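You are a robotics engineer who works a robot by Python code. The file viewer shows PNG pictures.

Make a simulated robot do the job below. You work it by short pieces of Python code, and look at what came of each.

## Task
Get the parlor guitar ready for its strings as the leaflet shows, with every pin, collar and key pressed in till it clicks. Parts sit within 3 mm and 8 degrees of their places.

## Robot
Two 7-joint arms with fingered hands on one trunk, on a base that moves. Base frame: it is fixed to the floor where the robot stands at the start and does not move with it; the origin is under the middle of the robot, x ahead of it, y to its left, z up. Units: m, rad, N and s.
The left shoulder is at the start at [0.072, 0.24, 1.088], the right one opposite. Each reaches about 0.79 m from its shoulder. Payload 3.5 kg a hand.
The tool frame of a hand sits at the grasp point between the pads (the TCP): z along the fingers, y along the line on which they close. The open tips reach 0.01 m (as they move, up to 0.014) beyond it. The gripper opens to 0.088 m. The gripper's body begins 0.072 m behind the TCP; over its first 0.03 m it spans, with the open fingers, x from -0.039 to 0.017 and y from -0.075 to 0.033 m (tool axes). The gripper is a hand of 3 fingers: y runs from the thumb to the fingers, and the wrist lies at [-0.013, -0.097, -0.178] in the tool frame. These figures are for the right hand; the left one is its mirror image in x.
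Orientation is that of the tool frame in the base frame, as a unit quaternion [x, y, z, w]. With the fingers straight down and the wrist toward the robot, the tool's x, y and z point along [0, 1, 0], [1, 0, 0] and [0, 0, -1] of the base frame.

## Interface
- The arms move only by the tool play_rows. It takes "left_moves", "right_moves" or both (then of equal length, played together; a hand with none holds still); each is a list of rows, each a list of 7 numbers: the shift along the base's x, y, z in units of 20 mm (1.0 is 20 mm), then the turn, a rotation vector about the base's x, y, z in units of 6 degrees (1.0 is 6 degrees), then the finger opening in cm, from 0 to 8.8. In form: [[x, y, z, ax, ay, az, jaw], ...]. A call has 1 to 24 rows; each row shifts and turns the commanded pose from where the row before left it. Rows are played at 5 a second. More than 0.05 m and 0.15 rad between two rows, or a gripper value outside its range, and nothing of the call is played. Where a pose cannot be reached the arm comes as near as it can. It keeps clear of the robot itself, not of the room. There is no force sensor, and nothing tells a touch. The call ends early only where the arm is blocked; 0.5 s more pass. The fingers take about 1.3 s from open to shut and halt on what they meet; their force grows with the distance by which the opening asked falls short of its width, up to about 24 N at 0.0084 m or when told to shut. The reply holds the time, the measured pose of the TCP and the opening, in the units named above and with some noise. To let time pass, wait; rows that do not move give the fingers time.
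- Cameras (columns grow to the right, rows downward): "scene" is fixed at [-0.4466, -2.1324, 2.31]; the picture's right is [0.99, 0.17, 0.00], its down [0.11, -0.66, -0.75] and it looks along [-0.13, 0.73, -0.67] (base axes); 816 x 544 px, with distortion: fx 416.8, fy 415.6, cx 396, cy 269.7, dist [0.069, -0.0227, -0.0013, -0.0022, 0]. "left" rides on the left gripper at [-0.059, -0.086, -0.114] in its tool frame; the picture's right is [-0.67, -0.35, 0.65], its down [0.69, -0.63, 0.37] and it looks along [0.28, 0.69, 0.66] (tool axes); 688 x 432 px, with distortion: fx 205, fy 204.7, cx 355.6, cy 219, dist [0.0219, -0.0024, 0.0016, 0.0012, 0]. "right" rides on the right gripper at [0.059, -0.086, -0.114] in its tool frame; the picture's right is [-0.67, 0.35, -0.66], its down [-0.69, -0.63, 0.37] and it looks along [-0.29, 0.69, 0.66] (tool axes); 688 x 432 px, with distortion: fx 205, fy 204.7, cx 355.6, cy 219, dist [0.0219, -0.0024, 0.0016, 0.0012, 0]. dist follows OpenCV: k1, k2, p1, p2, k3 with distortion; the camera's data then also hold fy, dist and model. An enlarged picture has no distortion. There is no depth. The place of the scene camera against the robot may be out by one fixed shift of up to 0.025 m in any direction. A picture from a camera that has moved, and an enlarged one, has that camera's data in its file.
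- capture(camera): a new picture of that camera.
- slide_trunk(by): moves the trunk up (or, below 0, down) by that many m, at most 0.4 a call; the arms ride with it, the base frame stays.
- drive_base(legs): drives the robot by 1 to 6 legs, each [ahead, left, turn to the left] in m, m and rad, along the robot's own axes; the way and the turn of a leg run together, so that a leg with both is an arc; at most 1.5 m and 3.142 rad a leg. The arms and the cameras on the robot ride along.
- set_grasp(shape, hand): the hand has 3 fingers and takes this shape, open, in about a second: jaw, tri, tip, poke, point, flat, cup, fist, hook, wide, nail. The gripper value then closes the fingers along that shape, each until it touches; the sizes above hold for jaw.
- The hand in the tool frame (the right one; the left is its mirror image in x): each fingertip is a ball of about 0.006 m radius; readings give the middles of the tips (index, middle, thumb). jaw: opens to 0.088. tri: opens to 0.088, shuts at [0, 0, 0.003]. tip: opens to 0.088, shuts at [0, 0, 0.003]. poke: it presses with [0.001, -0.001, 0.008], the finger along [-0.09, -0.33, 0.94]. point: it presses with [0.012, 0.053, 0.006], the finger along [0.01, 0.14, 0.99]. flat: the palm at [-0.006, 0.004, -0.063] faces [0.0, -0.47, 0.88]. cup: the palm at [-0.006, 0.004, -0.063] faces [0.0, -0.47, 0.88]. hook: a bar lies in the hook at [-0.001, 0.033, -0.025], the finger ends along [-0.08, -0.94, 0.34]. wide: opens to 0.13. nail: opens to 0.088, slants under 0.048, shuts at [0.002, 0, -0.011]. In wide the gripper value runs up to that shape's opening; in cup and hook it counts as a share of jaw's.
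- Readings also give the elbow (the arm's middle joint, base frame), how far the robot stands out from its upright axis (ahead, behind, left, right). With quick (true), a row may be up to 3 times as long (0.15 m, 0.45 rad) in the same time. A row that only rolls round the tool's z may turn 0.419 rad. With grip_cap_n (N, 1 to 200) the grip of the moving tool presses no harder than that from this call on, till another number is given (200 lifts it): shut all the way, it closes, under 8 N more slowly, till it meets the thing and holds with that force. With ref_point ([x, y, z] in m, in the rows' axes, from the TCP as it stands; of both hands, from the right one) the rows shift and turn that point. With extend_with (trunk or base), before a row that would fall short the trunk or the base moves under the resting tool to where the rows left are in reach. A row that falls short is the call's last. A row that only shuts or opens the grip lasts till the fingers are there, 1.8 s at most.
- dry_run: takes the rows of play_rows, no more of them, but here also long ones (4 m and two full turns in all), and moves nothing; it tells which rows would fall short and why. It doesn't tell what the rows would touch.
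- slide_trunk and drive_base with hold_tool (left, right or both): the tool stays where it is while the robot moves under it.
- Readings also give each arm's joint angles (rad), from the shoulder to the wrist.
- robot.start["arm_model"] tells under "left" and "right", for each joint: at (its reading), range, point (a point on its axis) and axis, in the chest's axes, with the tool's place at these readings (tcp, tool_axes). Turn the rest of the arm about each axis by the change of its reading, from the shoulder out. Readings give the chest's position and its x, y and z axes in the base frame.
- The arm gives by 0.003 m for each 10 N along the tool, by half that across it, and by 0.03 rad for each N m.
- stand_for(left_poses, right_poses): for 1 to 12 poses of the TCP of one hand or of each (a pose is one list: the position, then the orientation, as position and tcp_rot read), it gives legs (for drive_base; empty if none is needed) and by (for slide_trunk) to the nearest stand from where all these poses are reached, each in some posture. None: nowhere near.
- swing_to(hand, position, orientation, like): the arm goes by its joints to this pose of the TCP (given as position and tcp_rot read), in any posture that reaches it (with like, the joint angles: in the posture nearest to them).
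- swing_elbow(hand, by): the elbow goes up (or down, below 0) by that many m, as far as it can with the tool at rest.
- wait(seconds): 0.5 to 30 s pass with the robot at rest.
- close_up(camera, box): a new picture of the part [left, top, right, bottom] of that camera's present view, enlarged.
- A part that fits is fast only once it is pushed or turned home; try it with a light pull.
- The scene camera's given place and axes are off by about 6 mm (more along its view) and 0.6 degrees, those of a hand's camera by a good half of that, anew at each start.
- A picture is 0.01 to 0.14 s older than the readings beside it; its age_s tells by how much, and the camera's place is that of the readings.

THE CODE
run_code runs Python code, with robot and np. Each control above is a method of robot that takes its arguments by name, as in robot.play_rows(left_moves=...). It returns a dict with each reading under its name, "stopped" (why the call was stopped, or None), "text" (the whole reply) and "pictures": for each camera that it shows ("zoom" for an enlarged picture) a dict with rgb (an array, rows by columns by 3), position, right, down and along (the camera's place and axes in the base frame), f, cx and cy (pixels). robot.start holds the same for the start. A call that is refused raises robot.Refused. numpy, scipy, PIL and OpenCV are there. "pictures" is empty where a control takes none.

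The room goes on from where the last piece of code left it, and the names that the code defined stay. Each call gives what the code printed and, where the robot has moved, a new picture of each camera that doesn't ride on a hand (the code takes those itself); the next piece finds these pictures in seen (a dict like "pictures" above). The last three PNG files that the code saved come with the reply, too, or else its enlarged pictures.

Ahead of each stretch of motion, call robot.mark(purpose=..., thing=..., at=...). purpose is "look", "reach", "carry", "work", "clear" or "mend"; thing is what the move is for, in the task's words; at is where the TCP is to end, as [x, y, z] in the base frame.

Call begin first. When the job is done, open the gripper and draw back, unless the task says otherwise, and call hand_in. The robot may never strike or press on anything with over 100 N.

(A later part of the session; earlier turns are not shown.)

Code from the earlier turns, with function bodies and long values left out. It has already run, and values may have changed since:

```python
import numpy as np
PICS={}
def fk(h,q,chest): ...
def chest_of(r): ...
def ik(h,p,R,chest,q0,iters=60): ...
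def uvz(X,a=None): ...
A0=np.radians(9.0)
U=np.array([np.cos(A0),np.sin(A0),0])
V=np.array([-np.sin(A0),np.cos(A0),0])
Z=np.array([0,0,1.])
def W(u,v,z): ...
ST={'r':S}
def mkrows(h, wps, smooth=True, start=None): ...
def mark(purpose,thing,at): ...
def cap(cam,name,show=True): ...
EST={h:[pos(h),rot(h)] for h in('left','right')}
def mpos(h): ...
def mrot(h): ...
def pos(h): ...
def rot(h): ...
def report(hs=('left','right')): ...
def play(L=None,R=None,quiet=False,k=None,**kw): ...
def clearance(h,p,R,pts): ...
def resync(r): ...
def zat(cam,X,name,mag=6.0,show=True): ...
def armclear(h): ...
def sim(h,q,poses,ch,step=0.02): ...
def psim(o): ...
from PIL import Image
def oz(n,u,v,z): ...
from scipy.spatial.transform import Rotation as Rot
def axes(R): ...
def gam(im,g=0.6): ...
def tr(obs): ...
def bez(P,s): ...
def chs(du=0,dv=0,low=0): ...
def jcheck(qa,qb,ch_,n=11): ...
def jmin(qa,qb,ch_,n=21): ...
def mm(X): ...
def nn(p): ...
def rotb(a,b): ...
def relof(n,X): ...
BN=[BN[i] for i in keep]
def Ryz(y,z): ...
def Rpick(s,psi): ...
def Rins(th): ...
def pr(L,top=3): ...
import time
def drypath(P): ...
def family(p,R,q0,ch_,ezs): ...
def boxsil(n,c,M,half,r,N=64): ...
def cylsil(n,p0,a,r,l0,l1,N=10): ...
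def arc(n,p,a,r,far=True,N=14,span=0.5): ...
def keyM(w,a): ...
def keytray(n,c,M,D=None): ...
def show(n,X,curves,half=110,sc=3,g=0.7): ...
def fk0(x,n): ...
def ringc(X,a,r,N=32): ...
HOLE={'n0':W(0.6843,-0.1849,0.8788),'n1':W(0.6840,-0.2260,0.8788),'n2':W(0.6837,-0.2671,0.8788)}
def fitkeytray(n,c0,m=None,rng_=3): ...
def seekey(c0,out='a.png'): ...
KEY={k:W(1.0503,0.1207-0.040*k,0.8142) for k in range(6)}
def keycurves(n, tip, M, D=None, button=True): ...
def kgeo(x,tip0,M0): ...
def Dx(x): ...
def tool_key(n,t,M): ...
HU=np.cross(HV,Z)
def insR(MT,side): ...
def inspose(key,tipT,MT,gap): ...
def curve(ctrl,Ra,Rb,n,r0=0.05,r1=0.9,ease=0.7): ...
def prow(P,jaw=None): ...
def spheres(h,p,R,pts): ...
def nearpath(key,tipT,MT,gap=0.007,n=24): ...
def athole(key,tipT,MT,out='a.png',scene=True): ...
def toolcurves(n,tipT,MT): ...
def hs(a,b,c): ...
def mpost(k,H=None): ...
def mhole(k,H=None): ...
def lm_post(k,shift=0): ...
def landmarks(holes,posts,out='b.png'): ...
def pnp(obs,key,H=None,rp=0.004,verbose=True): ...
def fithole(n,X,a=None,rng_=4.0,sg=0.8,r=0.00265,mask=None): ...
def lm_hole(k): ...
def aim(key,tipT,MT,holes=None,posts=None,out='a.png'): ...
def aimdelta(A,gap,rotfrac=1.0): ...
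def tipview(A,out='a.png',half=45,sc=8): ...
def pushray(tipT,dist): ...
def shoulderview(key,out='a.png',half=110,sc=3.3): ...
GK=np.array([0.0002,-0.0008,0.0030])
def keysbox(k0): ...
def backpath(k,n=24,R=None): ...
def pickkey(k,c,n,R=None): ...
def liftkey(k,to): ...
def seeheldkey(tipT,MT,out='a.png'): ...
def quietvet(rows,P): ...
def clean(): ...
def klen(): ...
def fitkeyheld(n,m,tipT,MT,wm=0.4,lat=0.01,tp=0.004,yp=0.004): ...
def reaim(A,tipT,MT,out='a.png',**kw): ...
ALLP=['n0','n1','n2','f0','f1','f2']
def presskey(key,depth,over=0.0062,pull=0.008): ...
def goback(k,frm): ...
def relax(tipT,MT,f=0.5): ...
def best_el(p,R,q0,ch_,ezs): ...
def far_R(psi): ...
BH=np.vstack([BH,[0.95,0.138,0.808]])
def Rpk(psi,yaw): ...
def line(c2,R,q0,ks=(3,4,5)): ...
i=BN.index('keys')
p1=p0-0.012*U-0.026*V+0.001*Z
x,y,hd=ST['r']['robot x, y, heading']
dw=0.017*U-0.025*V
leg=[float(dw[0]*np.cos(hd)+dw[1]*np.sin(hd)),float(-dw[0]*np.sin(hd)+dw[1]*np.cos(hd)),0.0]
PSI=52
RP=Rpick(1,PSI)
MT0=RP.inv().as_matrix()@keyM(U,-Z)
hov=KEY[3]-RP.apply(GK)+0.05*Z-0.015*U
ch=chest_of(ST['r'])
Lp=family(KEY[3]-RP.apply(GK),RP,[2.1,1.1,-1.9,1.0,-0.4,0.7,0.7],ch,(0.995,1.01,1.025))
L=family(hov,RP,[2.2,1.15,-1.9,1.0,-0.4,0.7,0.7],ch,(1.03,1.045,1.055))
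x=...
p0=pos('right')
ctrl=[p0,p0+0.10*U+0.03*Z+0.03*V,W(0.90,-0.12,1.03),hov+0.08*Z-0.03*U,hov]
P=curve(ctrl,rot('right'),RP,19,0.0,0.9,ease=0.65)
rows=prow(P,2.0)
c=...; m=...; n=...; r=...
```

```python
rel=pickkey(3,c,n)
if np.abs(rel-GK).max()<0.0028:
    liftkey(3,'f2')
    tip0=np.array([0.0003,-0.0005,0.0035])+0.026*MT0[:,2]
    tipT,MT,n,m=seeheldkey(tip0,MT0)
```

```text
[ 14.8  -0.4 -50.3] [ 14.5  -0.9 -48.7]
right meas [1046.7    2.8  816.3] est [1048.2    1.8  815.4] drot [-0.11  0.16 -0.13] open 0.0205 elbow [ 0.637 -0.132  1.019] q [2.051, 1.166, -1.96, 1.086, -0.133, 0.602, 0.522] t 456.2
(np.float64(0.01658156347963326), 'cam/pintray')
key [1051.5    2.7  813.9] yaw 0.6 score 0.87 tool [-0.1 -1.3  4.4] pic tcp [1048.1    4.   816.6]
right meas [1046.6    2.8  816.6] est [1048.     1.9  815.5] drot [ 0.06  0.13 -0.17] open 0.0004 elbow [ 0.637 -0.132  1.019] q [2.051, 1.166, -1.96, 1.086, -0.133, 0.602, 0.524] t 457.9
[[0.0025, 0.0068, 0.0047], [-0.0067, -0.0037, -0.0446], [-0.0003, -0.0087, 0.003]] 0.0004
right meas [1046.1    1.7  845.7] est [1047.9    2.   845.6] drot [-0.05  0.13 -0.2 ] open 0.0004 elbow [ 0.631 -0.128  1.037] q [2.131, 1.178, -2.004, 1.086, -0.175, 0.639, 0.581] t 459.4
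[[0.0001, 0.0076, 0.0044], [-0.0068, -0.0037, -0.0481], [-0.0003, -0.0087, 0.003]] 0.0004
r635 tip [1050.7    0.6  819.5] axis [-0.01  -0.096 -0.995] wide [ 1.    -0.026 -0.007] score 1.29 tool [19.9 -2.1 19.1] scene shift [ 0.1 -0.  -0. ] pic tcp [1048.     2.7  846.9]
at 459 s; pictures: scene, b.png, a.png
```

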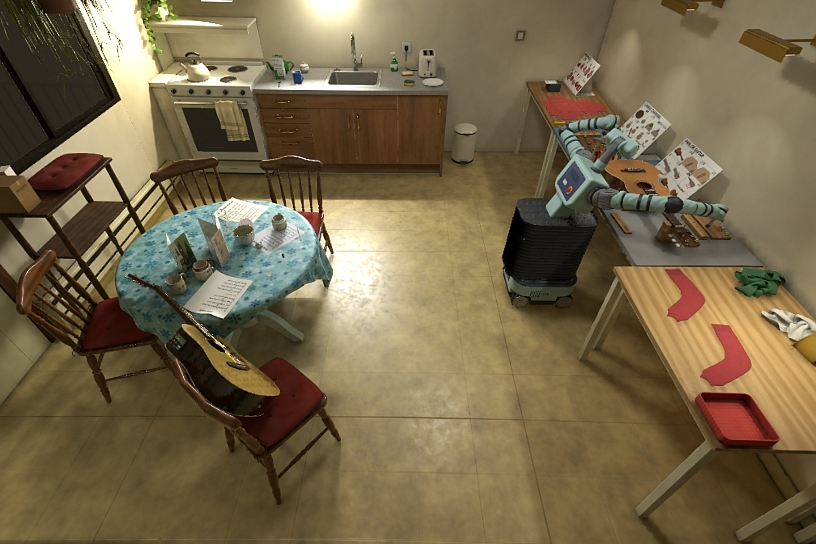

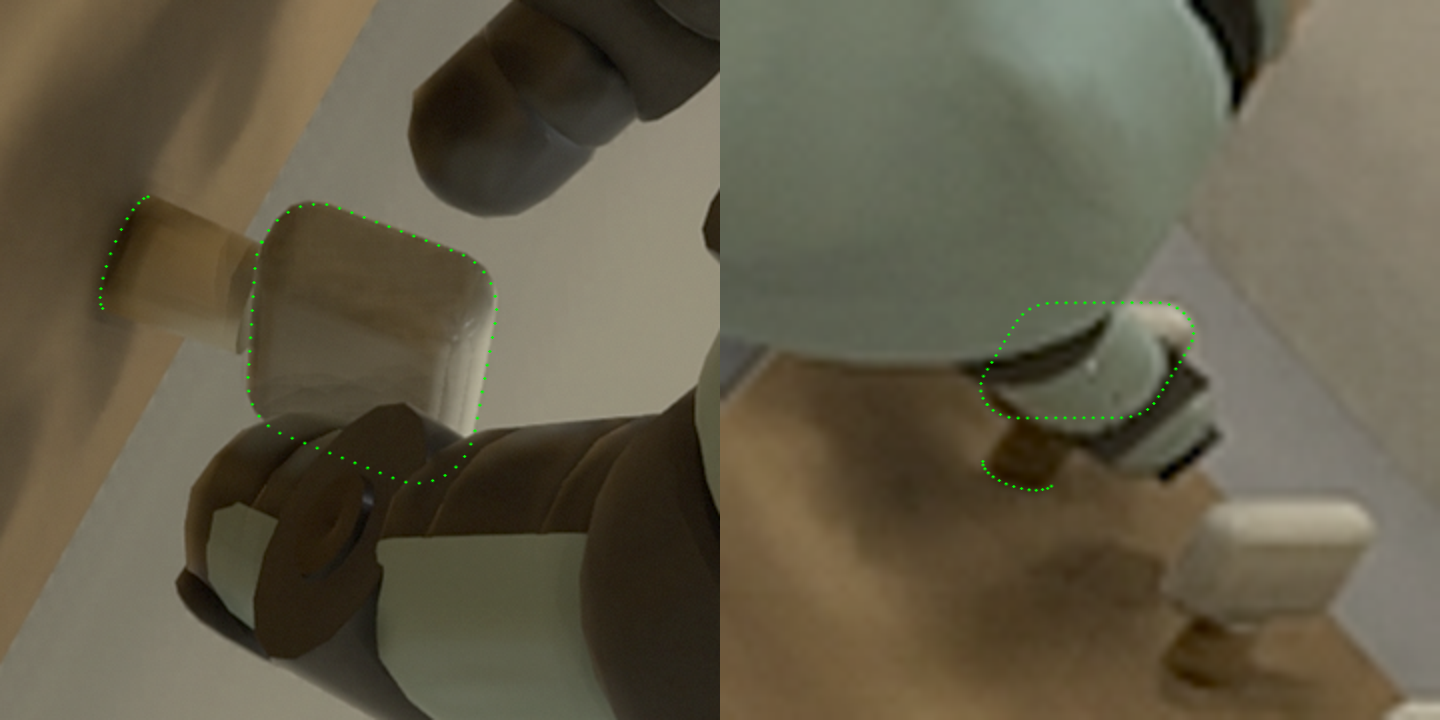

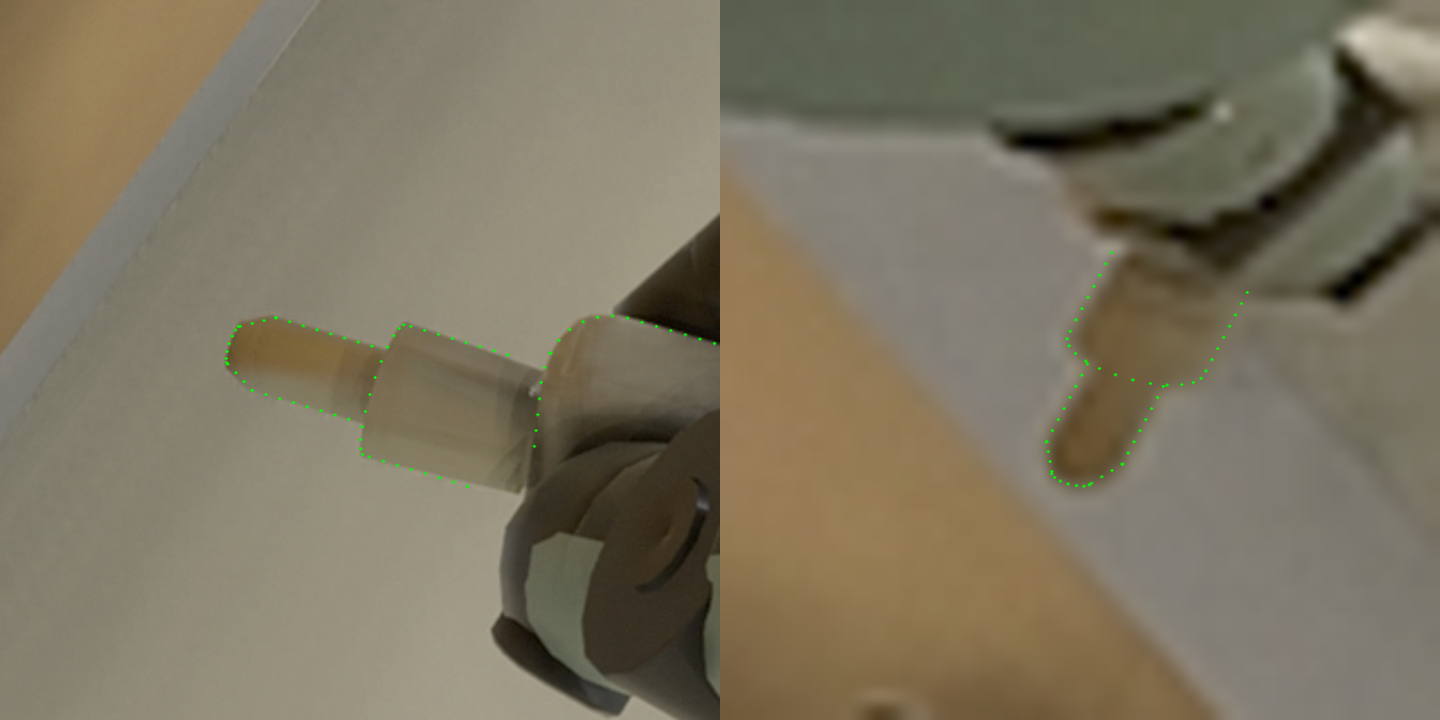

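```python
keysbox(4); ch=chest_of(ST['r']); q0=np.array(ST['r']['right_joint angles'])
_sph2=spheres
HELD=[None]
def spheres(h,p,R,pts):
    S_=_sph2(h,p,R,pts)
    if h=='right' and HELD[0] is not None: S_+=[(p+R@HELD[0],0.004,'keytip'),(p+R@np.array([0,0,0.003]),0.014,'tips')]
    return S_
tg,Rg=inspose('f2',*relax(tipT,MT),0.008); print(mm(tg),axes(Rg))
Lf=family(tg,Rg,[2.32,1.15,-2.3,1.15,2.5,-2.35,0.1],ch,(1.03,1.045,1.06,1.07)); pr(Lf,9)
hv=tg+0.03*Z+0.012*U+0.01*V
Lh=family(hv,Rg,Lf[1][3],ch,(1.05,1.065,1.08)); pr(Lh,9)
HELD[0]=tipT
print('direct'); jcheck(q0,Lh[1][3],ch)
via=pos('right')+0.07*Z-0.09*U-0.02*V
o=sim('right',q0,[(via,rot('right'))],ch); psim(o)
print('via'); jcheck(o[0][4],Lh[1][3],ch)
```

```text
[ 799.  -265.2  879. ] [[-0.784  0.621 -0.024]
 [ 0.048  0.021 -0.999]
 [-0.619 -0.784 -0.047]]
   clr   43 mcp/table    mg 0.29 q [ 2.09  1.21 -1.94  0.97  2.45 -2.57  0.19] el [ 0.63 -0.14  1.03]
   clr   43 mcp/table    mg 0.39 q [ 2.19  1.17 -2.15  0.97  2.47 -2.41  0.07] el [ 0.63 -0.13  1.05]
   clr   43 mcp/table    mg 0.17 q [ 2.28  1.12 -2.39  0.96  2.52 -2.25 -0.05] el [ 0.64 -0.11  1.06]
   clr   43 mcp/table    mg 0.01 q [ 2.33  1.07 -2.56  0.96  2.58 -2.14 -0.13] el [ 0.64 -0.1   1.07]
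   clr   56 pip/head     mg 0.32 q [ 2.21  1.12 -2.13  0.87  2.54 -2.53  0.09] el [ 0.64 -0.11  1.05]
   clr   56 pip/head     mg 0.18 q [ 2.3   1.07 -2.38  0.86  2.59 -2.35 -0.05] el [ 0.64 -0.1   1.06]
   clr   56 pip/head     mg 0.01 q [ 2.35  1.02 -2.56  0.86  2.65 -2.24 -0.14] el [ 0.65 -0.09  1.07]
direct
0.0 [1045.   -0.  849.] [ 0.79 -0.   -0.62] elbow [ 635. -130. 1036.] 21 keytip/trays
0.1 [1083.  -37.  876.] [ 0.85 -0.19 -0.48] elbow [ 637. -127. 1038.] 13 tips/wall
0.2 [1103.  -89.  895.] [ 0.82 -0.42 -0.4 ] elbow [ 638. -124. 1041.] -7 tips/wall
0.3 [1102. -148.  903.] [ 0.67 -0.65 -0.36] elbow [ 639. -121. 1044.] -6 pip/wall
0.4 [1080. -203.  900.] [ 0.45 -0.82 -0.35] elbow [ 640. -118. 1047.] 4 pip/wall
0.5 [1041. -245.  890.] [ 0.18 -0.92 -0.36] elbow [ 641. -115. 1049.] 30 mcp/wall
0.6 [ 990. -271.  880.] [-0.1  -0.93 -0.35] elbow [ 642. -112. 1052.] 63 fore/head
0.7 [ 936. -280.  874.] [-0.33 -0.89 -0.3 ] elbow [ 643. -109. 1055.] 67 fore/head
0.8 [ 884. -276.  877.] [-0.5  -0.83 -0.22] elbow [ 644. -106. 1059.] 61 mcp/table
0.9 [ 842. -265.  889.] [-0.6  -0.79 -0.13] elbow [ 644. -103. 1062.] 46 keytip/head
1.0 [ 811. -255.  909.] [-0.62 -0.78 -0.05] elbow [ 645. -100. 1065.] 15 keytip/head
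  err   0.0 clr   28 keytip/keys    margin 0.32 minq6 0.55 q [ 2.52  1.49 -2.25  1.54 -0.35  0.55  0.82] elbow [ 0.55 -0.18  1.09]
via
0.0 [958. -18. 916.] [ 0.79 -0.   -0.62] elbow [ 552. -184. 1092.] 46 cam/rest
0.1 [1005.  -51.  941.] [ 0.86 -0.16 -0.48] elbow [ 562. -176. 1092.] 68 cam/rest
0.2 [1037. -103.  956.] [ 0.83 -0.39 -0.39] elbow [ 572. -169. 1091.] 59 tips/wall
0.3 [1048. -163.  959.] [ 0.7  -0.63 -0.35] elbow [ 582. -161. 1090.] 49 tips/wall
0.4 [1036. -220.  951.] [ 0.47 -0.81 -0.34] elbow [ 592. -153. 1089.] 50 pip/wall
0.5 [1005. -265.  935.] [ 0.19 -0.92 -0.35] elbow [ 602. -144. 1086.] 66 mcp/wall
0.6 [ 961. -291.  917.] [-0.1  -0.94 -0.33] elbow [ 611. -136. 1083.] 80 cam/head
0.7 [ 913. -297.  903.] [-0.34 -0.9  -0.28] elbow [ 620. -127. 1079.] 67 cam/head
0.8 [ 869. -289.  897.] [-0.51 -0.83 -0.2 ] elbow [ 629. -118. 1075.] 62 cam/head
0.9 [ 834. -272.  900.] [-0.6  -0.79 -0.12] elbow [ 637. -109. 1070.] 38 keytip/head
1.0 [ 811. -255.  909.] [-0.62 -0.78 -0.05] elbow [ 645. -100. 1065.] 15 keytip/head
at 459 s; pictures: none, as the robot has not moved
```

```python
def farplan(key,tipT,MT,qseed,ez):
    ch=chest_of(ST['r']); q0=np.array(ST['r']['right_joint angles'])
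    tg,Rg=inspose(key,*relax(tipT,MT),0.008); hv=tg+0.010*Z+0.012*U+0.004*V
    Lh=family(hv,Rg,qseed,ch,(ez,)); pr(Lh)
    p0=pos('right'); via=p0+0.07*Z-0.09*U-0.02*V
    P=[(bez([p0,p0+0.05*Z-0.02*U,via],s),rot('right')) for s in (0.2,0.5,0.8,1.0)]
    o=sim('right',q0,P,ch); psim(o[-1:]); print('rows clr',min(x[1] for x in o))
    print('swing',jmin(o[-1][4],Lh[0][3],ch,41))
    psim(sim('right',Lh[0][3],[(tg,Rg),(tg-0.023*HU,Rg)],ch))
    return tg,Rg,hv,Lh[0][3],P
def swing(p,R,q):
    r=robot.swing_to(hand='right',position=list(map(float,p)),orientation=list(map(float,R.as_quat())),like=list(map(float,q)))
    resync(r); EST['right']=[0.5*(p+mpos('right')),R]; report(['right']); print(r['stopped'],armclear('right')); return r
tg,Rg,hv,qh,P=farplan('f2',tipT,MT,[2.2,1.15,-2.15,0.95,2.5,-2.4,0.07],1.048)
mark('carry','key',tg)
r=play(R=prow(P)); print(r['stopped'])
cl=jmin(np.array(ST['r']['right_joint angles']),qh,chest_of(ST['r']),41); print(cl)
if cl[0]>=12:
    swing(hv,Rg,qh)
    w=nn('r'); cap('right',w,show=False); Image.fromarray(gam(PICS[w]['rgb'],0.7)).resize((1376,864),Image.LANCZOS).save('b.png')
    A=aim('f2',tipT,MT,holes=['f0','f1','f2'],posts=ALLP); clean()
```

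```text
clr   15 keytip/head  mg 0.31 q [ 2.22  1.1  -2.25  0.86  2.52 -2.37 -0.02] el [ 0.65 -0.11  1.05]
  err   0.0 clr   46 cam/rest       margin 0.32 minq6 0.55 q [ 2.52  1.49 -2.25  1.54 -0.35  0.55  0.81] elbow [ 0.55 -0.18  1.09]
rows clr (np.float64(0.03313903560838875), 'keytip/keys')
swing (15, 882)
  err   0.0 clr    3 keytip/head    margin 0.30 minq6 2.34 q [ 2.23  1.15 -2.26  0.96  2.49 -2.34  0.02] elbow [ 0.64 -0.12  1.05]
  err   0.0 clr   -5 tips/head      margin 0.27 minq6 2.34 q [ 2.3   1.24 -2.3   1.14  2.48 -2.34  0.1 ] elbow [ 0.62 -0.14  1.07]
right meas [955.  -19.4 916.3] est [957.6 -18.1 915.6] drot [ 0.11  0.09 -0.21] open 0.0004 elbow [ 0.545 -0.186  1.089] q [2.534, 1.517, -2.222, 1.552, -0.428, 0.569, 0.876] t 461.2
None
(14, 878)
Traceback (most recent call last):
  File "code312", line 19, in <module>
    swing(hv,Rg,qh)
    ~~~~~^^^^^^^^^^
  File "code312", line 12, in swing
    r=robot.swing_to(hand='right',position=list(map(float,p)),orientation=list(map(float,R.as_quat())),like=list(map(float,q)))
Refused: it found no way there; nothing moved
at 461 s; pictures: scene
```

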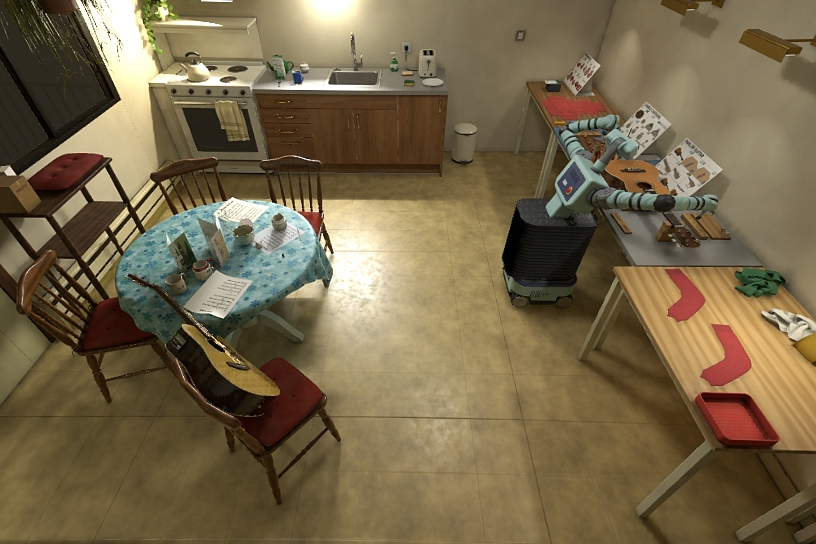

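```python
ch=chest_of(ST['r']); q0=np.array(ST['r']['right_joint angles'])
def fkpose(q,ch):
    o=fk('right',q,ch); return o[0],Rot.from_matrix(o[1])
def jrows(q0,q1,n,end,ch):
    pa,Ra=fkpose(q0,ch); pb,Rb=fkpose(q1,ch); da=pos('right')-pa; db=end[0]-pb
    ra=(rot('right')*Ra.inv()).as_rotvec(); rb=(end[1]*Rb.inv()).as_rotvec(); P=[]
    s0=np.linspace(0,1,n+1)[1:]
    for s in s0*s0*(3-2*s0)*0.5+0.5*s0:
        p,R=fkpose(q0+(q1-q0)*s,ch); P.append((p+da*(1-s)+db*s,Rot.from_rotvec(ra*(1-s)+rb*s)*R))
    return P
P=jrows(q0,qh,22,(hv,Rg),ch); rows=prow(P)
a=np.array(rows); print(np.linalg.norm(a[:,:3],axis=1).max()*20,np.linalg.norm(a[:,3:6],axis=1).max()*6)
print(robot.dry_run(right_moves=rows)['text'][:500]); psim(sim('right',q0,P,ch)[1::2])
def camfore(q,ch):
    p,R,pts,ax=fk('right',q,ch); c=p+R@np.array([0.062,-0.094,-0.122]); a,b=pts[3],pts[5]; s=np.clip((c-a)@(b-a)/((b-a)@(b-a)),0,1); return round(1000*np.linalg.norm(c-a-s*(b-a))),round(s,2)
print(camfore(qh,ch),[camfore(x[3],ch) for x in Lf])
```

```text
33.444940690958774 10.21581165386452
every row is in reach
right fingertips at the last pose, as now bent (base frame): [[0.841, -0.133, 0.882], [0.873, -0.092, 0.894], [0.842, -0.133, 0.897]]
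  err   0.0 clr   54 cam/rest       margin 0.40 minq6 0.40 q [ 2.46  1.49 -2.15  1.51 -0.33  0.4   0.88] elbow [ 0.56 -0.19  1.08]
  err   0.0 clr   70 cam/rest       margin 0.44 minq6 0.17 q [ 2.42  1.47 -2.13  1.45 -0.26  0.17  0.95] elbow [ 0.56 -0.18  1.08]
  err   0.0 clr   53 tips/wall      margin 0.26 minq6 0.03 q [ 2.5   1.39 -2.31  1.38 -0.14 -0.1   1.1 ] elbow [ 0.57 -0.17  1.09]
  err   0.4 clr   45 pip/wall       margin 0.00 minq6 0.29 q [ 2.59  1.26 -2.57  1.31  0.29 -0.35  1.03] elbow [ 0.59 -0.14  1.11]
  err   0.2 clr   48 pip/wall       margin 0.00 minq6 0.52 q [ 2.54  1.22 -2.57  1.23  0.87 -0.62  0.66] elbow [ 0.6  -0.13  1.1 ]
  err   0.2 clr   66 mcp/wall       margin 0.00 minq6 0.82 q [ 2.5   1.18 -2.57  1.15  1.31 -0.92  0.44] elbow [ 0.61 -0.12  1.1 ]
  err   0.2 clr   73 cam/head       margin 0.00 minq6 1.13 q [ 2.45  1.14 -2.57  1.08  1.68 -1.23  0.27] elbow [ 0.62 -0.11  1.09]
  err   0.0 clr   60 cam/head       margin 0.01 minq6 1.43 q [ 2.41  1.1  -2.56  1.01  2.   -1.54  0.13] elbow [ 0.63 -0.11  1.08]
  err   0.0 clr   52 keytip/head    margin 0.02 minq6 1.74 q [ 2.37  1.07 -2.55  0.95  2.26 -1.81  0.02] elbow [ 0.64 -0.1   1.07]
  err   0.0 clr   27 keytip/head    margin 0.03 minq6 1.98 q [ 2.34  1.05 -2.54  0.9   2.47 -2.04 -0.08] elbow [ 0.65 -0.1   1.07]
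  err   0.2 clr   15 keytip/head    margin 0.03 minq6 2.16 q [ 2.32  1.03 -2.53  0.86  2.61 -2.2  -0.15] elbow [ 0.65 -0.09  1.06]
(25, np.float64(0.69)) [(22, np.float64(0.68)), (27, np.float64(0.69)), (32, np.float64(0.69)), (36, np.float64(0.7))]
at 461 s; pictures: scene
```

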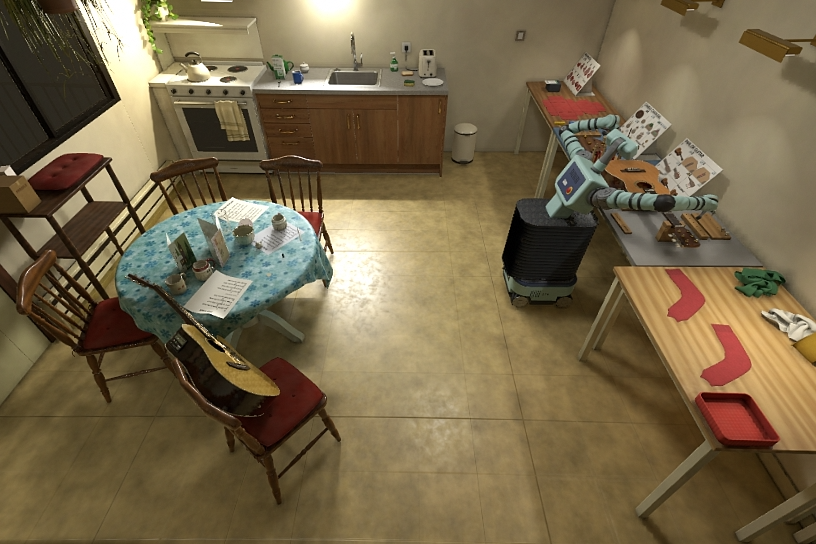

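```python
HELD[0]=None
_cl0=clearance
def clearance(h,p,R,pts):
    c=_cl0(h,p,R,pts)
    cam=p+R@(np.array([0.062,-0.094,-0.122])*[1 if h=='right' else -1,1,1]); a,b=pts[3],pts[5]; s=np.clip((cam-a)@(b-a)/((b-a)@(b-a)),0,1)
    d=np.linalg.norm(cam-a-s*(b-a))-0.058
    return c if c[0]<d else (d,'cam/forearm')
t0=time.time()
def desc(b): return 'none' if b is None else '%.0f %s mg %.2f ez %.3f q %s'%(b[1]*1000,b[2],b[3],b[5][2],np.round(b[4],1))
for dv in (-0.26,-0.32):
  c2=chs(0.02,dv,0)
  for psi in (45,52,60):
    for k in ('f0','f2'):
        b=best_el(HOLE[k]+0.036*U-0.003*V,Rins(180-psi),[2.06,1.34,-1.8,1.31,-1.02,2.03,-2.6],c2,(0.99,1.02,1.05))
        print(dv,psi,k,desc(b))
print(time.time()-t0)
```

```text
-0.26 45 f0 35 cam/forearm mg 0.12 ez 0.990 q [ 1.9  1.2 -1.4  1.1 -1.5  2.5 -2.9]
-0.26 45 f2 none
-0.26 52 f0 35 cam/forearm mg 0.35 ez 0.990 q [ 1.8  1.3 -1.4  1.2 -1.3  2.3 -2.7]
-0.26 52 f2 none
-0.26 60 f0 35 cam/forearm mg 0.41 ez 1.050 q [ 2.2  1.3 -2.   1.3 -0.8  1.9 -2.6]
-0.26 60 f2 23 mcp/wood mg 0.20 ez 0.990 q [ 1.8  1.4 -1.4  1.1 -1.4  2.4 -2.8]
-0.32 45 f0 35 cam/forearm mg 0.37 ez 0.990 q [ 1.9  1.1 -1.4  1.2 -1.3  2.2 -2.6]
-0.32 45 f2 27 mcp/wood mg 0.01 ez 0.994 q [ 1.9  1.2 -1.5  1.  -1.5  2.5 -3. ]
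-0.32 52 f0 35 cam/forearm mg 0.40 ez 1.050 q [ 2.2  1.2 -2.   1.3 -0.8  1.9 -2.6]
-0.32 52 f2 25 mcp/wood mg 0.25 ez 0.990 q [ 1.8  1.3 -1.4  1.1 -1.4  2.3 -2.7]
-0.32 60 f0 35 cam/forearm mg 0.78 ez 0.990 q [ 1.8  1.3 -1.4  1.4 -1.1  1.9 -2.2]
-0.32 60 f2 23 mcp/wood mg 0.43 ez 1.020 q [ 2.   1.4 -1.7  1.3 -1.1  2.1 -2.6]
5.317507028579712
at 461 s; pictures: none, as the robot has not moved
```

```python
def Rpk2(psi,yaw): return Rot.from_rotvec(np.radians(yaw)*Z)*Rpick(-1,psi)
i=BN.index('keys'); BH[i][2]=0.79
def bestany(p,R,c2,ezs=(1.0,1.03)):
    out=[]
    for w in ([0.3,-0.8,1.5],[0.3,-0.8,2.6],[-2.3,0.8,-1.5],[2.7,0.8,-1.5],[1.3,-0.8,1.9]):
        q,e=ik('right',p,R.as_matrix(),c2,np.r_[2.1,0.8,-1.8,0.9,w],40)
        if e>0.01: continue
        b=best_el(p,R,q,c2,ezs)
        if b is not None: out.append(b)
    return max(out,key=lambda a:a[0]) if out else None
t0=time.time()
for dv,low in ((-0.32,0),(-0.2,0),(-0.1,0)):
  c2=chs(0.02,dv,low)
  for yaw in (0,20,35):
    for k in (3,5):
        R=Rpk2(52,yaw); print(dv,low,'yaw',yaw,'key',k,desc(bestany(KEY[k]-R.apply(GK),R,c2)))
print(time.time()-t0)
```

```text
-0.32 0 yaw 0 key 3 none
-0.32 0 yaw 0 key 5 18 fore/neck mg 0.38 ez 1.000 q [ 2.2  0.2 -2.2  0.7 -2.3  1.6 -0.6]
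-0.32 0 yaw 20 key 3 21 fore/neck mg 0.17 ez 1.024 q [ 2.4  0.1 -2.4  0.8 -2.   1.2 -0.5]
-0.32 0 yaw 20 key 5 14 fore/head mg 0.32 ez 1.030 q [ 2.2  0.5 -2.   1.2 -2.5  1.3 -0.5]
-0.32 0 yaw 35 key 3 21 pip/trays mg 0.44 ez 1.030 q [ 2.3  0.4 -2.1  1.1 -2.4  1.1 -0.5]
-0.32 0 yaw 35 key 5 13 fore/head mg 0.22 ez 1.030 q [ 2.2  0.7 -2.   1.3 -2.6  1.1 -0.5]
-0.2 0 yaw 0 key 3 21 pip/trays mg 0.24 ez 1.030 q [ 2.3  0.3 -2.3  0.9 -2.2  1.5 -0.5]
-0.2 0 yaw 0 key 5 24 pip/trays mg 0.32 ez 1.030 q [ 2.2  0.6 -2.1  1.2 -2.5  1.6 -0.5]
-0.2 0 yaw 20 key 3 21 pip/trays mg 0.23 ez 1.030 q [ 2.2  0.6 -2.   1.3 -2.6  1.4 -0.5]
-0.2 0 yaw 20 key 5 12 fore/head mg 0.14 ez 1.030 q [ 2.2  0.9 -2.   1.4 -2.7  1.3 -0.5]
-0.2 0 yaw 35 key 3 21 pip/trays mg 0.17 ez 1.030 q [ 2.2  0.8 -1.9  1.4 -2.7  1.1 -0.5]
-0.2 0 yaw 35 key 5 10 fore/head mg 0.13 ez 1.030 q [ 2.1  1.  -1.9  1.5 -2.7  1.  -0.5]
-0.1 0 yaw 0 key 3 21 pip/trays mg 0.28 ez 1.030 q [ 2.2  0.7 -2.1  1.2 -2.6  1.6 -0.5]
-0.1 0 yaw 0 key 5 24 pip/trays mg 0.20 ez 1.030 q [ 2.2  0.9 -2.   1.3 -2.7  1.5 -0.5]
-0.1 0 yaw 20 key 3 21 pip/trays mg 0.13 ez 1.030 q [ 2.2  0.9 -2.   1.4 -2.7  1.3 -0.5]
-0.1 0 yaw 20 key 5 17 fore/head mg 0.12 ez 1.030 q [ 2.1  1.1 -2.   1.5 -2.7  1.1 -0.5]
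-0.1 0 yaw 35 key 3 21 pip/trays mg 0.13 ez 1.030 q [ 2.1  1.  -1.9  1.5 -2.7  0.9 -0.5]
-0.1 0 yaw 35 key 5 10 fore/head mg 0.17 ez 1.030 q [ 2.1  1.2 -2.   1.5 -2.7  0.8 -0.6]
22.274219036102295
at 461 s; pictures: none, as the robot has not moved
```

```python
i=BN.index('keys'); BH[i][2]=0.822; keysbox(4)
TH={k:W(1.0504,0.1209-0.040*k,0.7967) for k in range(6)}
n=nn('r'); X=mpos('right')+mrot('right').apply(tipT-0.010*MT[:,2]); zat('right',X,n,mag=6,show=False); m=nn('s'); zat('scene',X,m,show=False)
t,M,s,x=fitkeyheld(n,None,tipT,MT); tipT,MT=tool_key(n,t,M); print(np.round(tipT*1000,1),np.round(uvz(M[:,2]),3),round(s,2))
# the free holes from the scene camera
m2=nn('s'); zat('scene',TH[2],m2,show=False)
for k in (0,1,2,3):
    uv,Y,s_=fithole(m2,TH[k],Z,rng_=2.5,sg=0.5,r=0.0026); print(k,mm(oz(m2,*uv,0.7967)),round(s_,2))
Rv=rotb(RP.apply(MT[:,2]),-Z)*RP
tg=TH[2]+0.007*Z-Rv.apply(tipT); p0=pos('right')
P=curve([p0,p0+0.5*(tg-p0)*np.array([1,1,0]),tg+0.04*Z,tg],rot('right'),Rv,8); rows=prow(P)
if quietvet(rows,P):
    mark('mend','key',tg)
    r=play(R=rows); print(r['stopped'],armclear('right'))
    X=TH[2]+0.008*Z; n=nn('r'); zat('right',X,n,mag=6,show=False); m=nn('s'); zat('scene',X,m,show=False)
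    t,M,s,x=fitkeyheld(n,m,tipT,MT); print('tip',mm(t),np.round(uvz(M[:,2]),3),round(s,2),np.round(x[6:],1),np.round(relof(n,t)*1000,1))
    a,Ya,s1=fithole(n,TH[2],Z,rng_=3,r=0.0026); b,Yb,s2=fithole(m,TH[2],Z,rng_=2.5,sg=0.5,r=0.0026); Hh,e=tr([(n,*a),(m,*b)]); print('hole',mm(Hh),e,round(s1,2),round(s2,2),'HOLE-TIP',mm(Hh-t))
    hc=[(ringc(Hh,Z,0.0026),1)]
    Image.fromarray(np.hstack([show(n,X,keycurves(n,t,M)+hc,half=160,sc=2.25),show(m,X,keycurves(m,t,M,button=False)+hc,half=24,sc=15)])).save('a.png')
```

```text
[19.9 -2.3 18.8] [-0.021 -0.102 -0.995] 0.9
0 [1052.5  123.3  796.7] 0.62
1 [1052.4   83.2  796.7] 0.59
2 [1052.2   43.   796.7] 0.6
3 [1052.     2.7  796.7] 0.62
min clr (np.float64(0.017316104392410176), 'cam/pintray') min margin 0.38 max err 0.2 step 24.9 0.9
  err   0.2 clr   17 cam/pintray    margin 0.72 minq6 0.53 q [ 2.02  1.16 -1.84  1.14 -0.13  0.53  0.59] elbow [ 0.64 -0.13  1.01]
every row is in reach
right meas [1048.3   40.6  830.6] est [1047.3   40.5  831.1] drot [-0.15 -0.24 -0.08] open 0.0005 elbow [ 0.638 -0.132  1.012] q [2.021, 1.176, -1.827, 1.162, -0.147, 0.52, 0.6] t 463.3
None (np.float64(0.019758662317156745), 'cam/pintray')
tip [1052.1   42.1  804.8] [-0.006  0.008 -1.   ] 1.31 [ 0.1 -0.4 -0.6] [20.1 -1.8 19. ]
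hole [1050.7   41.4  798.1] [np.float64(0.19), np.float64(0.19)] 0.88 0.58 HOLE-TIP [-1.4 -0.7 -6.7]
at 463 s; pictures: scene, a.png
```

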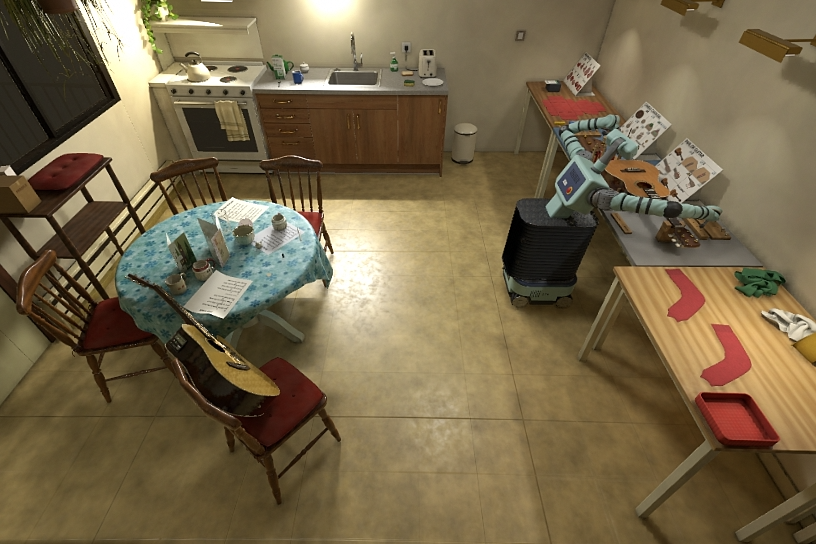

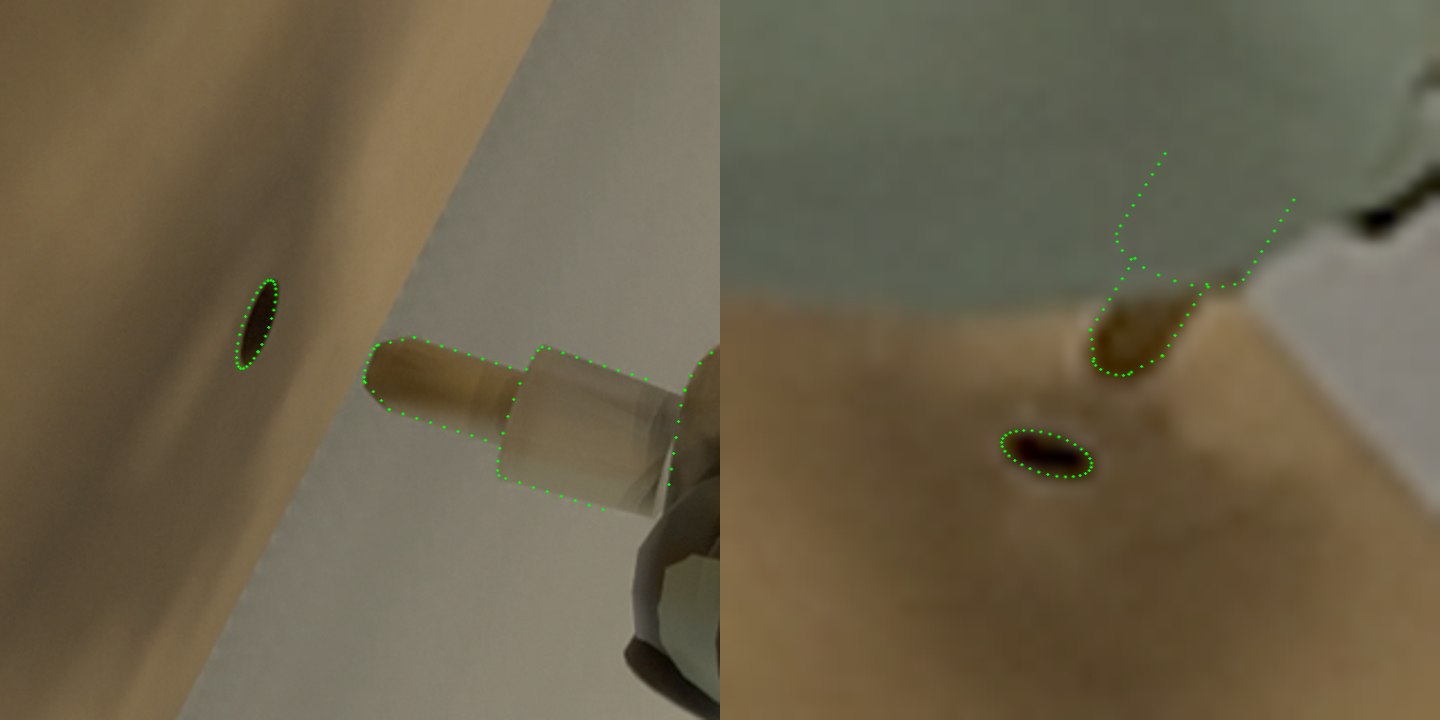

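```python
import inspect
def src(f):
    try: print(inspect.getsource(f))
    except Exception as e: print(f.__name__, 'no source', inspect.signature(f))
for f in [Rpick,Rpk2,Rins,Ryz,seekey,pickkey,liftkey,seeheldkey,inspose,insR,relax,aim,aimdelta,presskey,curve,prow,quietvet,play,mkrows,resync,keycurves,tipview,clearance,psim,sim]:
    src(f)
```

```text
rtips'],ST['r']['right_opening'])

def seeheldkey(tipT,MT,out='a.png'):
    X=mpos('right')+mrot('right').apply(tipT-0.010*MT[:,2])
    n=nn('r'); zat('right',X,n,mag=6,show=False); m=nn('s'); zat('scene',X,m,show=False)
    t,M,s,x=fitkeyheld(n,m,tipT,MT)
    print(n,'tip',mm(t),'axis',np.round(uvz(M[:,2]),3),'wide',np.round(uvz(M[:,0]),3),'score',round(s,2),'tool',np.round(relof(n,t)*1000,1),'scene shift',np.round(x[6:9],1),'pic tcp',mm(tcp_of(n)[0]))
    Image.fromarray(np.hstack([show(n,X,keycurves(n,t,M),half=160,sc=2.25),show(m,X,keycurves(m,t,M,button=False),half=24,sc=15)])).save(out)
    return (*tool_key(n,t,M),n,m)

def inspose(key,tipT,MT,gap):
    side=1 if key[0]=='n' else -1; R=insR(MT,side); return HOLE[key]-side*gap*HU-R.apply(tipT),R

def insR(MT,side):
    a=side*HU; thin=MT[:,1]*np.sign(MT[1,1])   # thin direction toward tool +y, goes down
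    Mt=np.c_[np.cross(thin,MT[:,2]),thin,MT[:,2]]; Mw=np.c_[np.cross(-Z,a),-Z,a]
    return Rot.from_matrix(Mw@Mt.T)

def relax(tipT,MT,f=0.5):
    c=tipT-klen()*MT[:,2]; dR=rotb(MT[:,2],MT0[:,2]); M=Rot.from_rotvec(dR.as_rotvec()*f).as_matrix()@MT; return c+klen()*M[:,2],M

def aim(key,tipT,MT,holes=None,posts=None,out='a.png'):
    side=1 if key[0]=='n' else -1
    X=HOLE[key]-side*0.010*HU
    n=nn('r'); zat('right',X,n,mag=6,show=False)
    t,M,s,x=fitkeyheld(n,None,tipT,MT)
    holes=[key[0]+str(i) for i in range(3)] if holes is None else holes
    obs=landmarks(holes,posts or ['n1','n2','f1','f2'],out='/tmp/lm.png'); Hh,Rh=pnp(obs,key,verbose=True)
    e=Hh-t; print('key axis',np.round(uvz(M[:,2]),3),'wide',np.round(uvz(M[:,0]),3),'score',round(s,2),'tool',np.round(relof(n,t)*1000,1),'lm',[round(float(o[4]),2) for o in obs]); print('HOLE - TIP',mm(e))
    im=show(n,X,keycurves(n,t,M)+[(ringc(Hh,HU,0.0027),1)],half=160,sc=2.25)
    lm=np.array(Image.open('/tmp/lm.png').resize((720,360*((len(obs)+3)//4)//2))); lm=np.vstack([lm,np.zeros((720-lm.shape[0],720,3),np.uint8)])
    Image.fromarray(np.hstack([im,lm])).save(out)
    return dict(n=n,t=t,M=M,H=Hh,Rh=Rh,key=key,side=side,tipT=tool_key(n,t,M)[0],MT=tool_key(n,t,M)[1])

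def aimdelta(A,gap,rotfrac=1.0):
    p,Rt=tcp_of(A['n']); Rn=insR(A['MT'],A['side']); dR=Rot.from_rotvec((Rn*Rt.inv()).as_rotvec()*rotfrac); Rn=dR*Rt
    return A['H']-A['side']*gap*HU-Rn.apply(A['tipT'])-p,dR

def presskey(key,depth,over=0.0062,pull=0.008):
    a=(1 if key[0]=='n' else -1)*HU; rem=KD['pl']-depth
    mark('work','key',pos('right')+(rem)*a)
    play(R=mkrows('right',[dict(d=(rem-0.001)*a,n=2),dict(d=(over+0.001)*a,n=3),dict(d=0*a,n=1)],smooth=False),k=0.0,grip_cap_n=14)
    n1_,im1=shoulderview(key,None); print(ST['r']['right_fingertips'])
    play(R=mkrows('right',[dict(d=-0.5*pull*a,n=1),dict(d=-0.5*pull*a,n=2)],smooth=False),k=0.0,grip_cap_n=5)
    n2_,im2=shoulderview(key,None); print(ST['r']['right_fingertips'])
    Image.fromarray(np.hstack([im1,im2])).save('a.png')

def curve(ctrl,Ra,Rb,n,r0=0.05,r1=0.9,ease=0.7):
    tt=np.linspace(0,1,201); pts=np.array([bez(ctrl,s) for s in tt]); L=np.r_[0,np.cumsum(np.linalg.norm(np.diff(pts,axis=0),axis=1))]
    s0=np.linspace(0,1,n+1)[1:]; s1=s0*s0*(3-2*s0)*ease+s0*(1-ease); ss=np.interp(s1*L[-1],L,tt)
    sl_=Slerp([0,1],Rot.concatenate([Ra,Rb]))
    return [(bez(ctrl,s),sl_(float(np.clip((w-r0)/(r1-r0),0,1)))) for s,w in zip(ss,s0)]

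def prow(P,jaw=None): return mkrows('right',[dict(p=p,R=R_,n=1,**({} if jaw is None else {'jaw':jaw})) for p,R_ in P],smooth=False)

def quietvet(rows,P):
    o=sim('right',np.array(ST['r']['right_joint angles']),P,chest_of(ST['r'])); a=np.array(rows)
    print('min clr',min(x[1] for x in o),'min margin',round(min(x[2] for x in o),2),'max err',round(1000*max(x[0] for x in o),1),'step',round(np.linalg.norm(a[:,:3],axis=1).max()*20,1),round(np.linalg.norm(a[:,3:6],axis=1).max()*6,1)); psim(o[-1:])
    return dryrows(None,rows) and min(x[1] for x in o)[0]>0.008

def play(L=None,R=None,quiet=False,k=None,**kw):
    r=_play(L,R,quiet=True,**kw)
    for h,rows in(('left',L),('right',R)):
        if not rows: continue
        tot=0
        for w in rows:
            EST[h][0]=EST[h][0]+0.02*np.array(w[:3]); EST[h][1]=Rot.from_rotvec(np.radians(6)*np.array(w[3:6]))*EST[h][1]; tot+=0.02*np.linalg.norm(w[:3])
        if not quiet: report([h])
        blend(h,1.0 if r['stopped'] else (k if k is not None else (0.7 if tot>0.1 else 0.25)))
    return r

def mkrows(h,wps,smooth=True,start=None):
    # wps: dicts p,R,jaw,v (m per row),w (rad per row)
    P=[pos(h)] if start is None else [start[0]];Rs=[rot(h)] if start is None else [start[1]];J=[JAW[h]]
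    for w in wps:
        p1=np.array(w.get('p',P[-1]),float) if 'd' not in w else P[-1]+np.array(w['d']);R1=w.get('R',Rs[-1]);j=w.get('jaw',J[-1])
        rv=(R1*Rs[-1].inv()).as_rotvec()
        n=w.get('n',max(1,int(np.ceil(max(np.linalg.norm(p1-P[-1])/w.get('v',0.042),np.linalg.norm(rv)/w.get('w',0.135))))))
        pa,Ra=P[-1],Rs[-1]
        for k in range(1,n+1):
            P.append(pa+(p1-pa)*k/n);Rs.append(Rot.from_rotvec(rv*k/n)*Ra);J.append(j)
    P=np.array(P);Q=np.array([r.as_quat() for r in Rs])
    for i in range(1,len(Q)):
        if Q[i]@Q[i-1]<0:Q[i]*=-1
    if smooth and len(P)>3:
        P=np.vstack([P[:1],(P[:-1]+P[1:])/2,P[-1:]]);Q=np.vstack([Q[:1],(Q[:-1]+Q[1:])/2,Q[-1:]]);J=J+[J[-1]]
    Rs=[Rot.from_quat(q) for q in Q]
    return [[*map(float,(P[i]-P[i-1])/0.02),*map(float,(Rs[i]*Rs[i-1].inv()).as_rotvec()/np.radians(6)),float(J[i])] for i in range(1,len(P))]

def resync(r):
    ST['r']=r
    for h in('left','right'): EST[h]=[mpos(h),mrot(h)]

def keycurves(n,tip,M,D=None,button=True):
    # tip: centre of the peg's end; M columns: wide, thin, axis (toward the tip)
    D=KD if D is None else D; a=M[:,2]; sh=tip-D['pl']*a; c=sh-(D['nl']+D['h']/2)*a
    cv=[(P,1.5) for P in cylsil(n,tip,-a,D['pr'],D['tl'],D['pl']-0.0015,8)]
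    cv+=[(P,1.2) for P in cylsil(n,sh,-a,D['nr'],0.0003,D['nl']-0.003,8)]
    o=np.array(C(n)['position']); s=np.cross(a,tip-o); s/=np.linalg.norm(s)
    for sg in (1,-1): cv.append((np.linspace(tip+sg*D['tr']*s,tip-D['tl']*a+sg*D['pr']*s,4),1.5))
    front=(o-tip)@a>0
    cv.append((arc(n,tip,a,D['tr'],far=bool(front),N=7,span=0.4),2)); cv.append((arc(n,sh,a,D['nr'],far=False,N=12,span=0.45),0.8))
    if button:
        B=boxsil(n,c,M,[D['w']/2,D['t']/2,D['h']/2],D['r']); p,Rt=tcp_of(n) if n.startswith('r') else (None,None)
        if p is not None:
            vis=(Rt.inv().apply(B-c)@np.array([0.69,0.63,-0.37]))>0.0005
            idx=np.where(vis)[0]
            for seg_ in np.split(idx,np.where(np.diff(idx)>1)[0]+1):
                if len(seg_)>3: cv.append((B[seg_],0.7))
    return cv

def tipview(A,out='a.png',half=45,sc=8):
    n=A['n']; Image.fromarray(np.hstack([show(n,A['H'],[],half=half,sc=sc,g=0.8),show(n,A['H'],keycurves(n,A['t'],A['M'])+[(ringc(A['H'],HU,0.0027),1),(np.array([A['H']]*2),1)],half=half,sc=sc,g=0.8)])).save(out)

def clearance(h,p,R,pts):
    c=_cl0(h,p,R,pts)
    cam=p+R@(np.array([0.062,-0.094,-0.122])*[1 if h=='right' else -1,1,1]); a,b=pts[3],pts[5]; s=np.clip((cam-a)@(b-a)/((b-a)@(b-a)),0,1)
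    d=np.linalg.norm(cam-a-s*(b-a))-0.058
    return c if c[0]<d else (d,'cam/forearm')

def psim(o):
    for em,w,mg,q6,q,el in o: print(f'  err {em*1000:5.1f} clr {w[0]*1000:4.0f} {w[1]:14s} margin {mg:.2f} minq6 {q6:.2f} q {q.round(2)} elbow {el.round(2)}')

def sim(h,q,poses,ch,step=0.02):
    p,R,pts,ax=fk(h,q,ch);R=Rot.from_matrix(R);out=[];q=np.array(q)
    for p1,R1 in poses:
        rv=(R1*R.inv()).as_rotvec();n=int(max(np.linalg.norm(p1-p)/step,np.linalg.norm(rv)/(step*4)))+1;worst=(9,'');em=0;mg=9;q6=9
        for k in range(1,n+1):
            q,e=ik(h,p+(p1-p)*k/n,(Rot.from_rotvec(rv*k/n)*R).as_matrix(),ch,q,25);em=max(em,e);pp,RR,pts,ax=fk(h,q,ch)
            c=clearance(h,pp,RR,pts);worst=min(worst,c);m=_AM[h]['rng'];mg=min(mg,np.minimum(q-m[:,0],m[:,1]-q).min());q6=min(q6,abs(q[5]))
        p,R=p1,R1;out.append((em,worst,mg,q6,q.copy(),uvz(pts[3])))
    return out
at 463 s; pictures: none, as the robot has not moved
```

```python
report()
print(mm(TH[2]), mm(KEY[2]), mm(KEY[3]), mm(KEY[4]), mm(KEY[5]))
X=TH[2]+0.008*Z
n=nn('r'); zat('right',X,n,mag=6,show=False); m=nn('s'); zat('scene',X,m,show=False)
print(mm(tipT), np.round(MT,3))
t,M,s,x=fitkeyheld(n,m,tipT,MT)
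print(mm(t), np.round(uvz(M[:,2]),3), np.round(uvz(M[:,0]),3), s)
Image.fromarray(np.hstack([show(n,X,keycurves(n,t,M)+[(ringc(TH[2],Z,0.0027),1)],half=160,sc=2.25),show(m,X,keycurves(m,t,M,button=False)+[(ringc(TH[2],Z,0.0027),1)],half=45,sc=8)])).save('a.png')
cap('scene','sc_now'); cap('right','r_now')
```

```text
left meas [630.9 584.3 975.3] est [630.4 582.6 976.3] drot [0. 0. 0.] open 0.0163 elbow [0.344 0.796 1.027] q [2.281, 2.243, -1.199, 2.285, 2.714, -1.583, 0.403] t 463.3
right meas [1048.3   40.6  830.6] est [1048.    40.6  830.7] drot [-0.05 -0.07 -0.02] open 0.0005 elbow [ 0.638 -0.132  1.012] q [2.021, 1.176, -1.827, 1.162, -0.147, 0.52, 0.6] t 463.3
[1050.4   40.9  796.7] [1050.3   40.7  814.2] [1050.3    0.7  814.2] [1050.3  -39.3  814.2] [1050.3  -79.3  814.2]
[19.3 -5.4 18.8] [[-0.605 -0.053  0.795]
 [-0.045 -0.994 -0.101]
 [ 0.795 -0.097  0.598]]
[1052.    42.1  804.8] [-0.003  0.009 -1.   ] [ 0.999 -0.05  -0.004] 1.3027337951737812
at 463 s; pictures: a.png, sc_now.png, r_now.png
```

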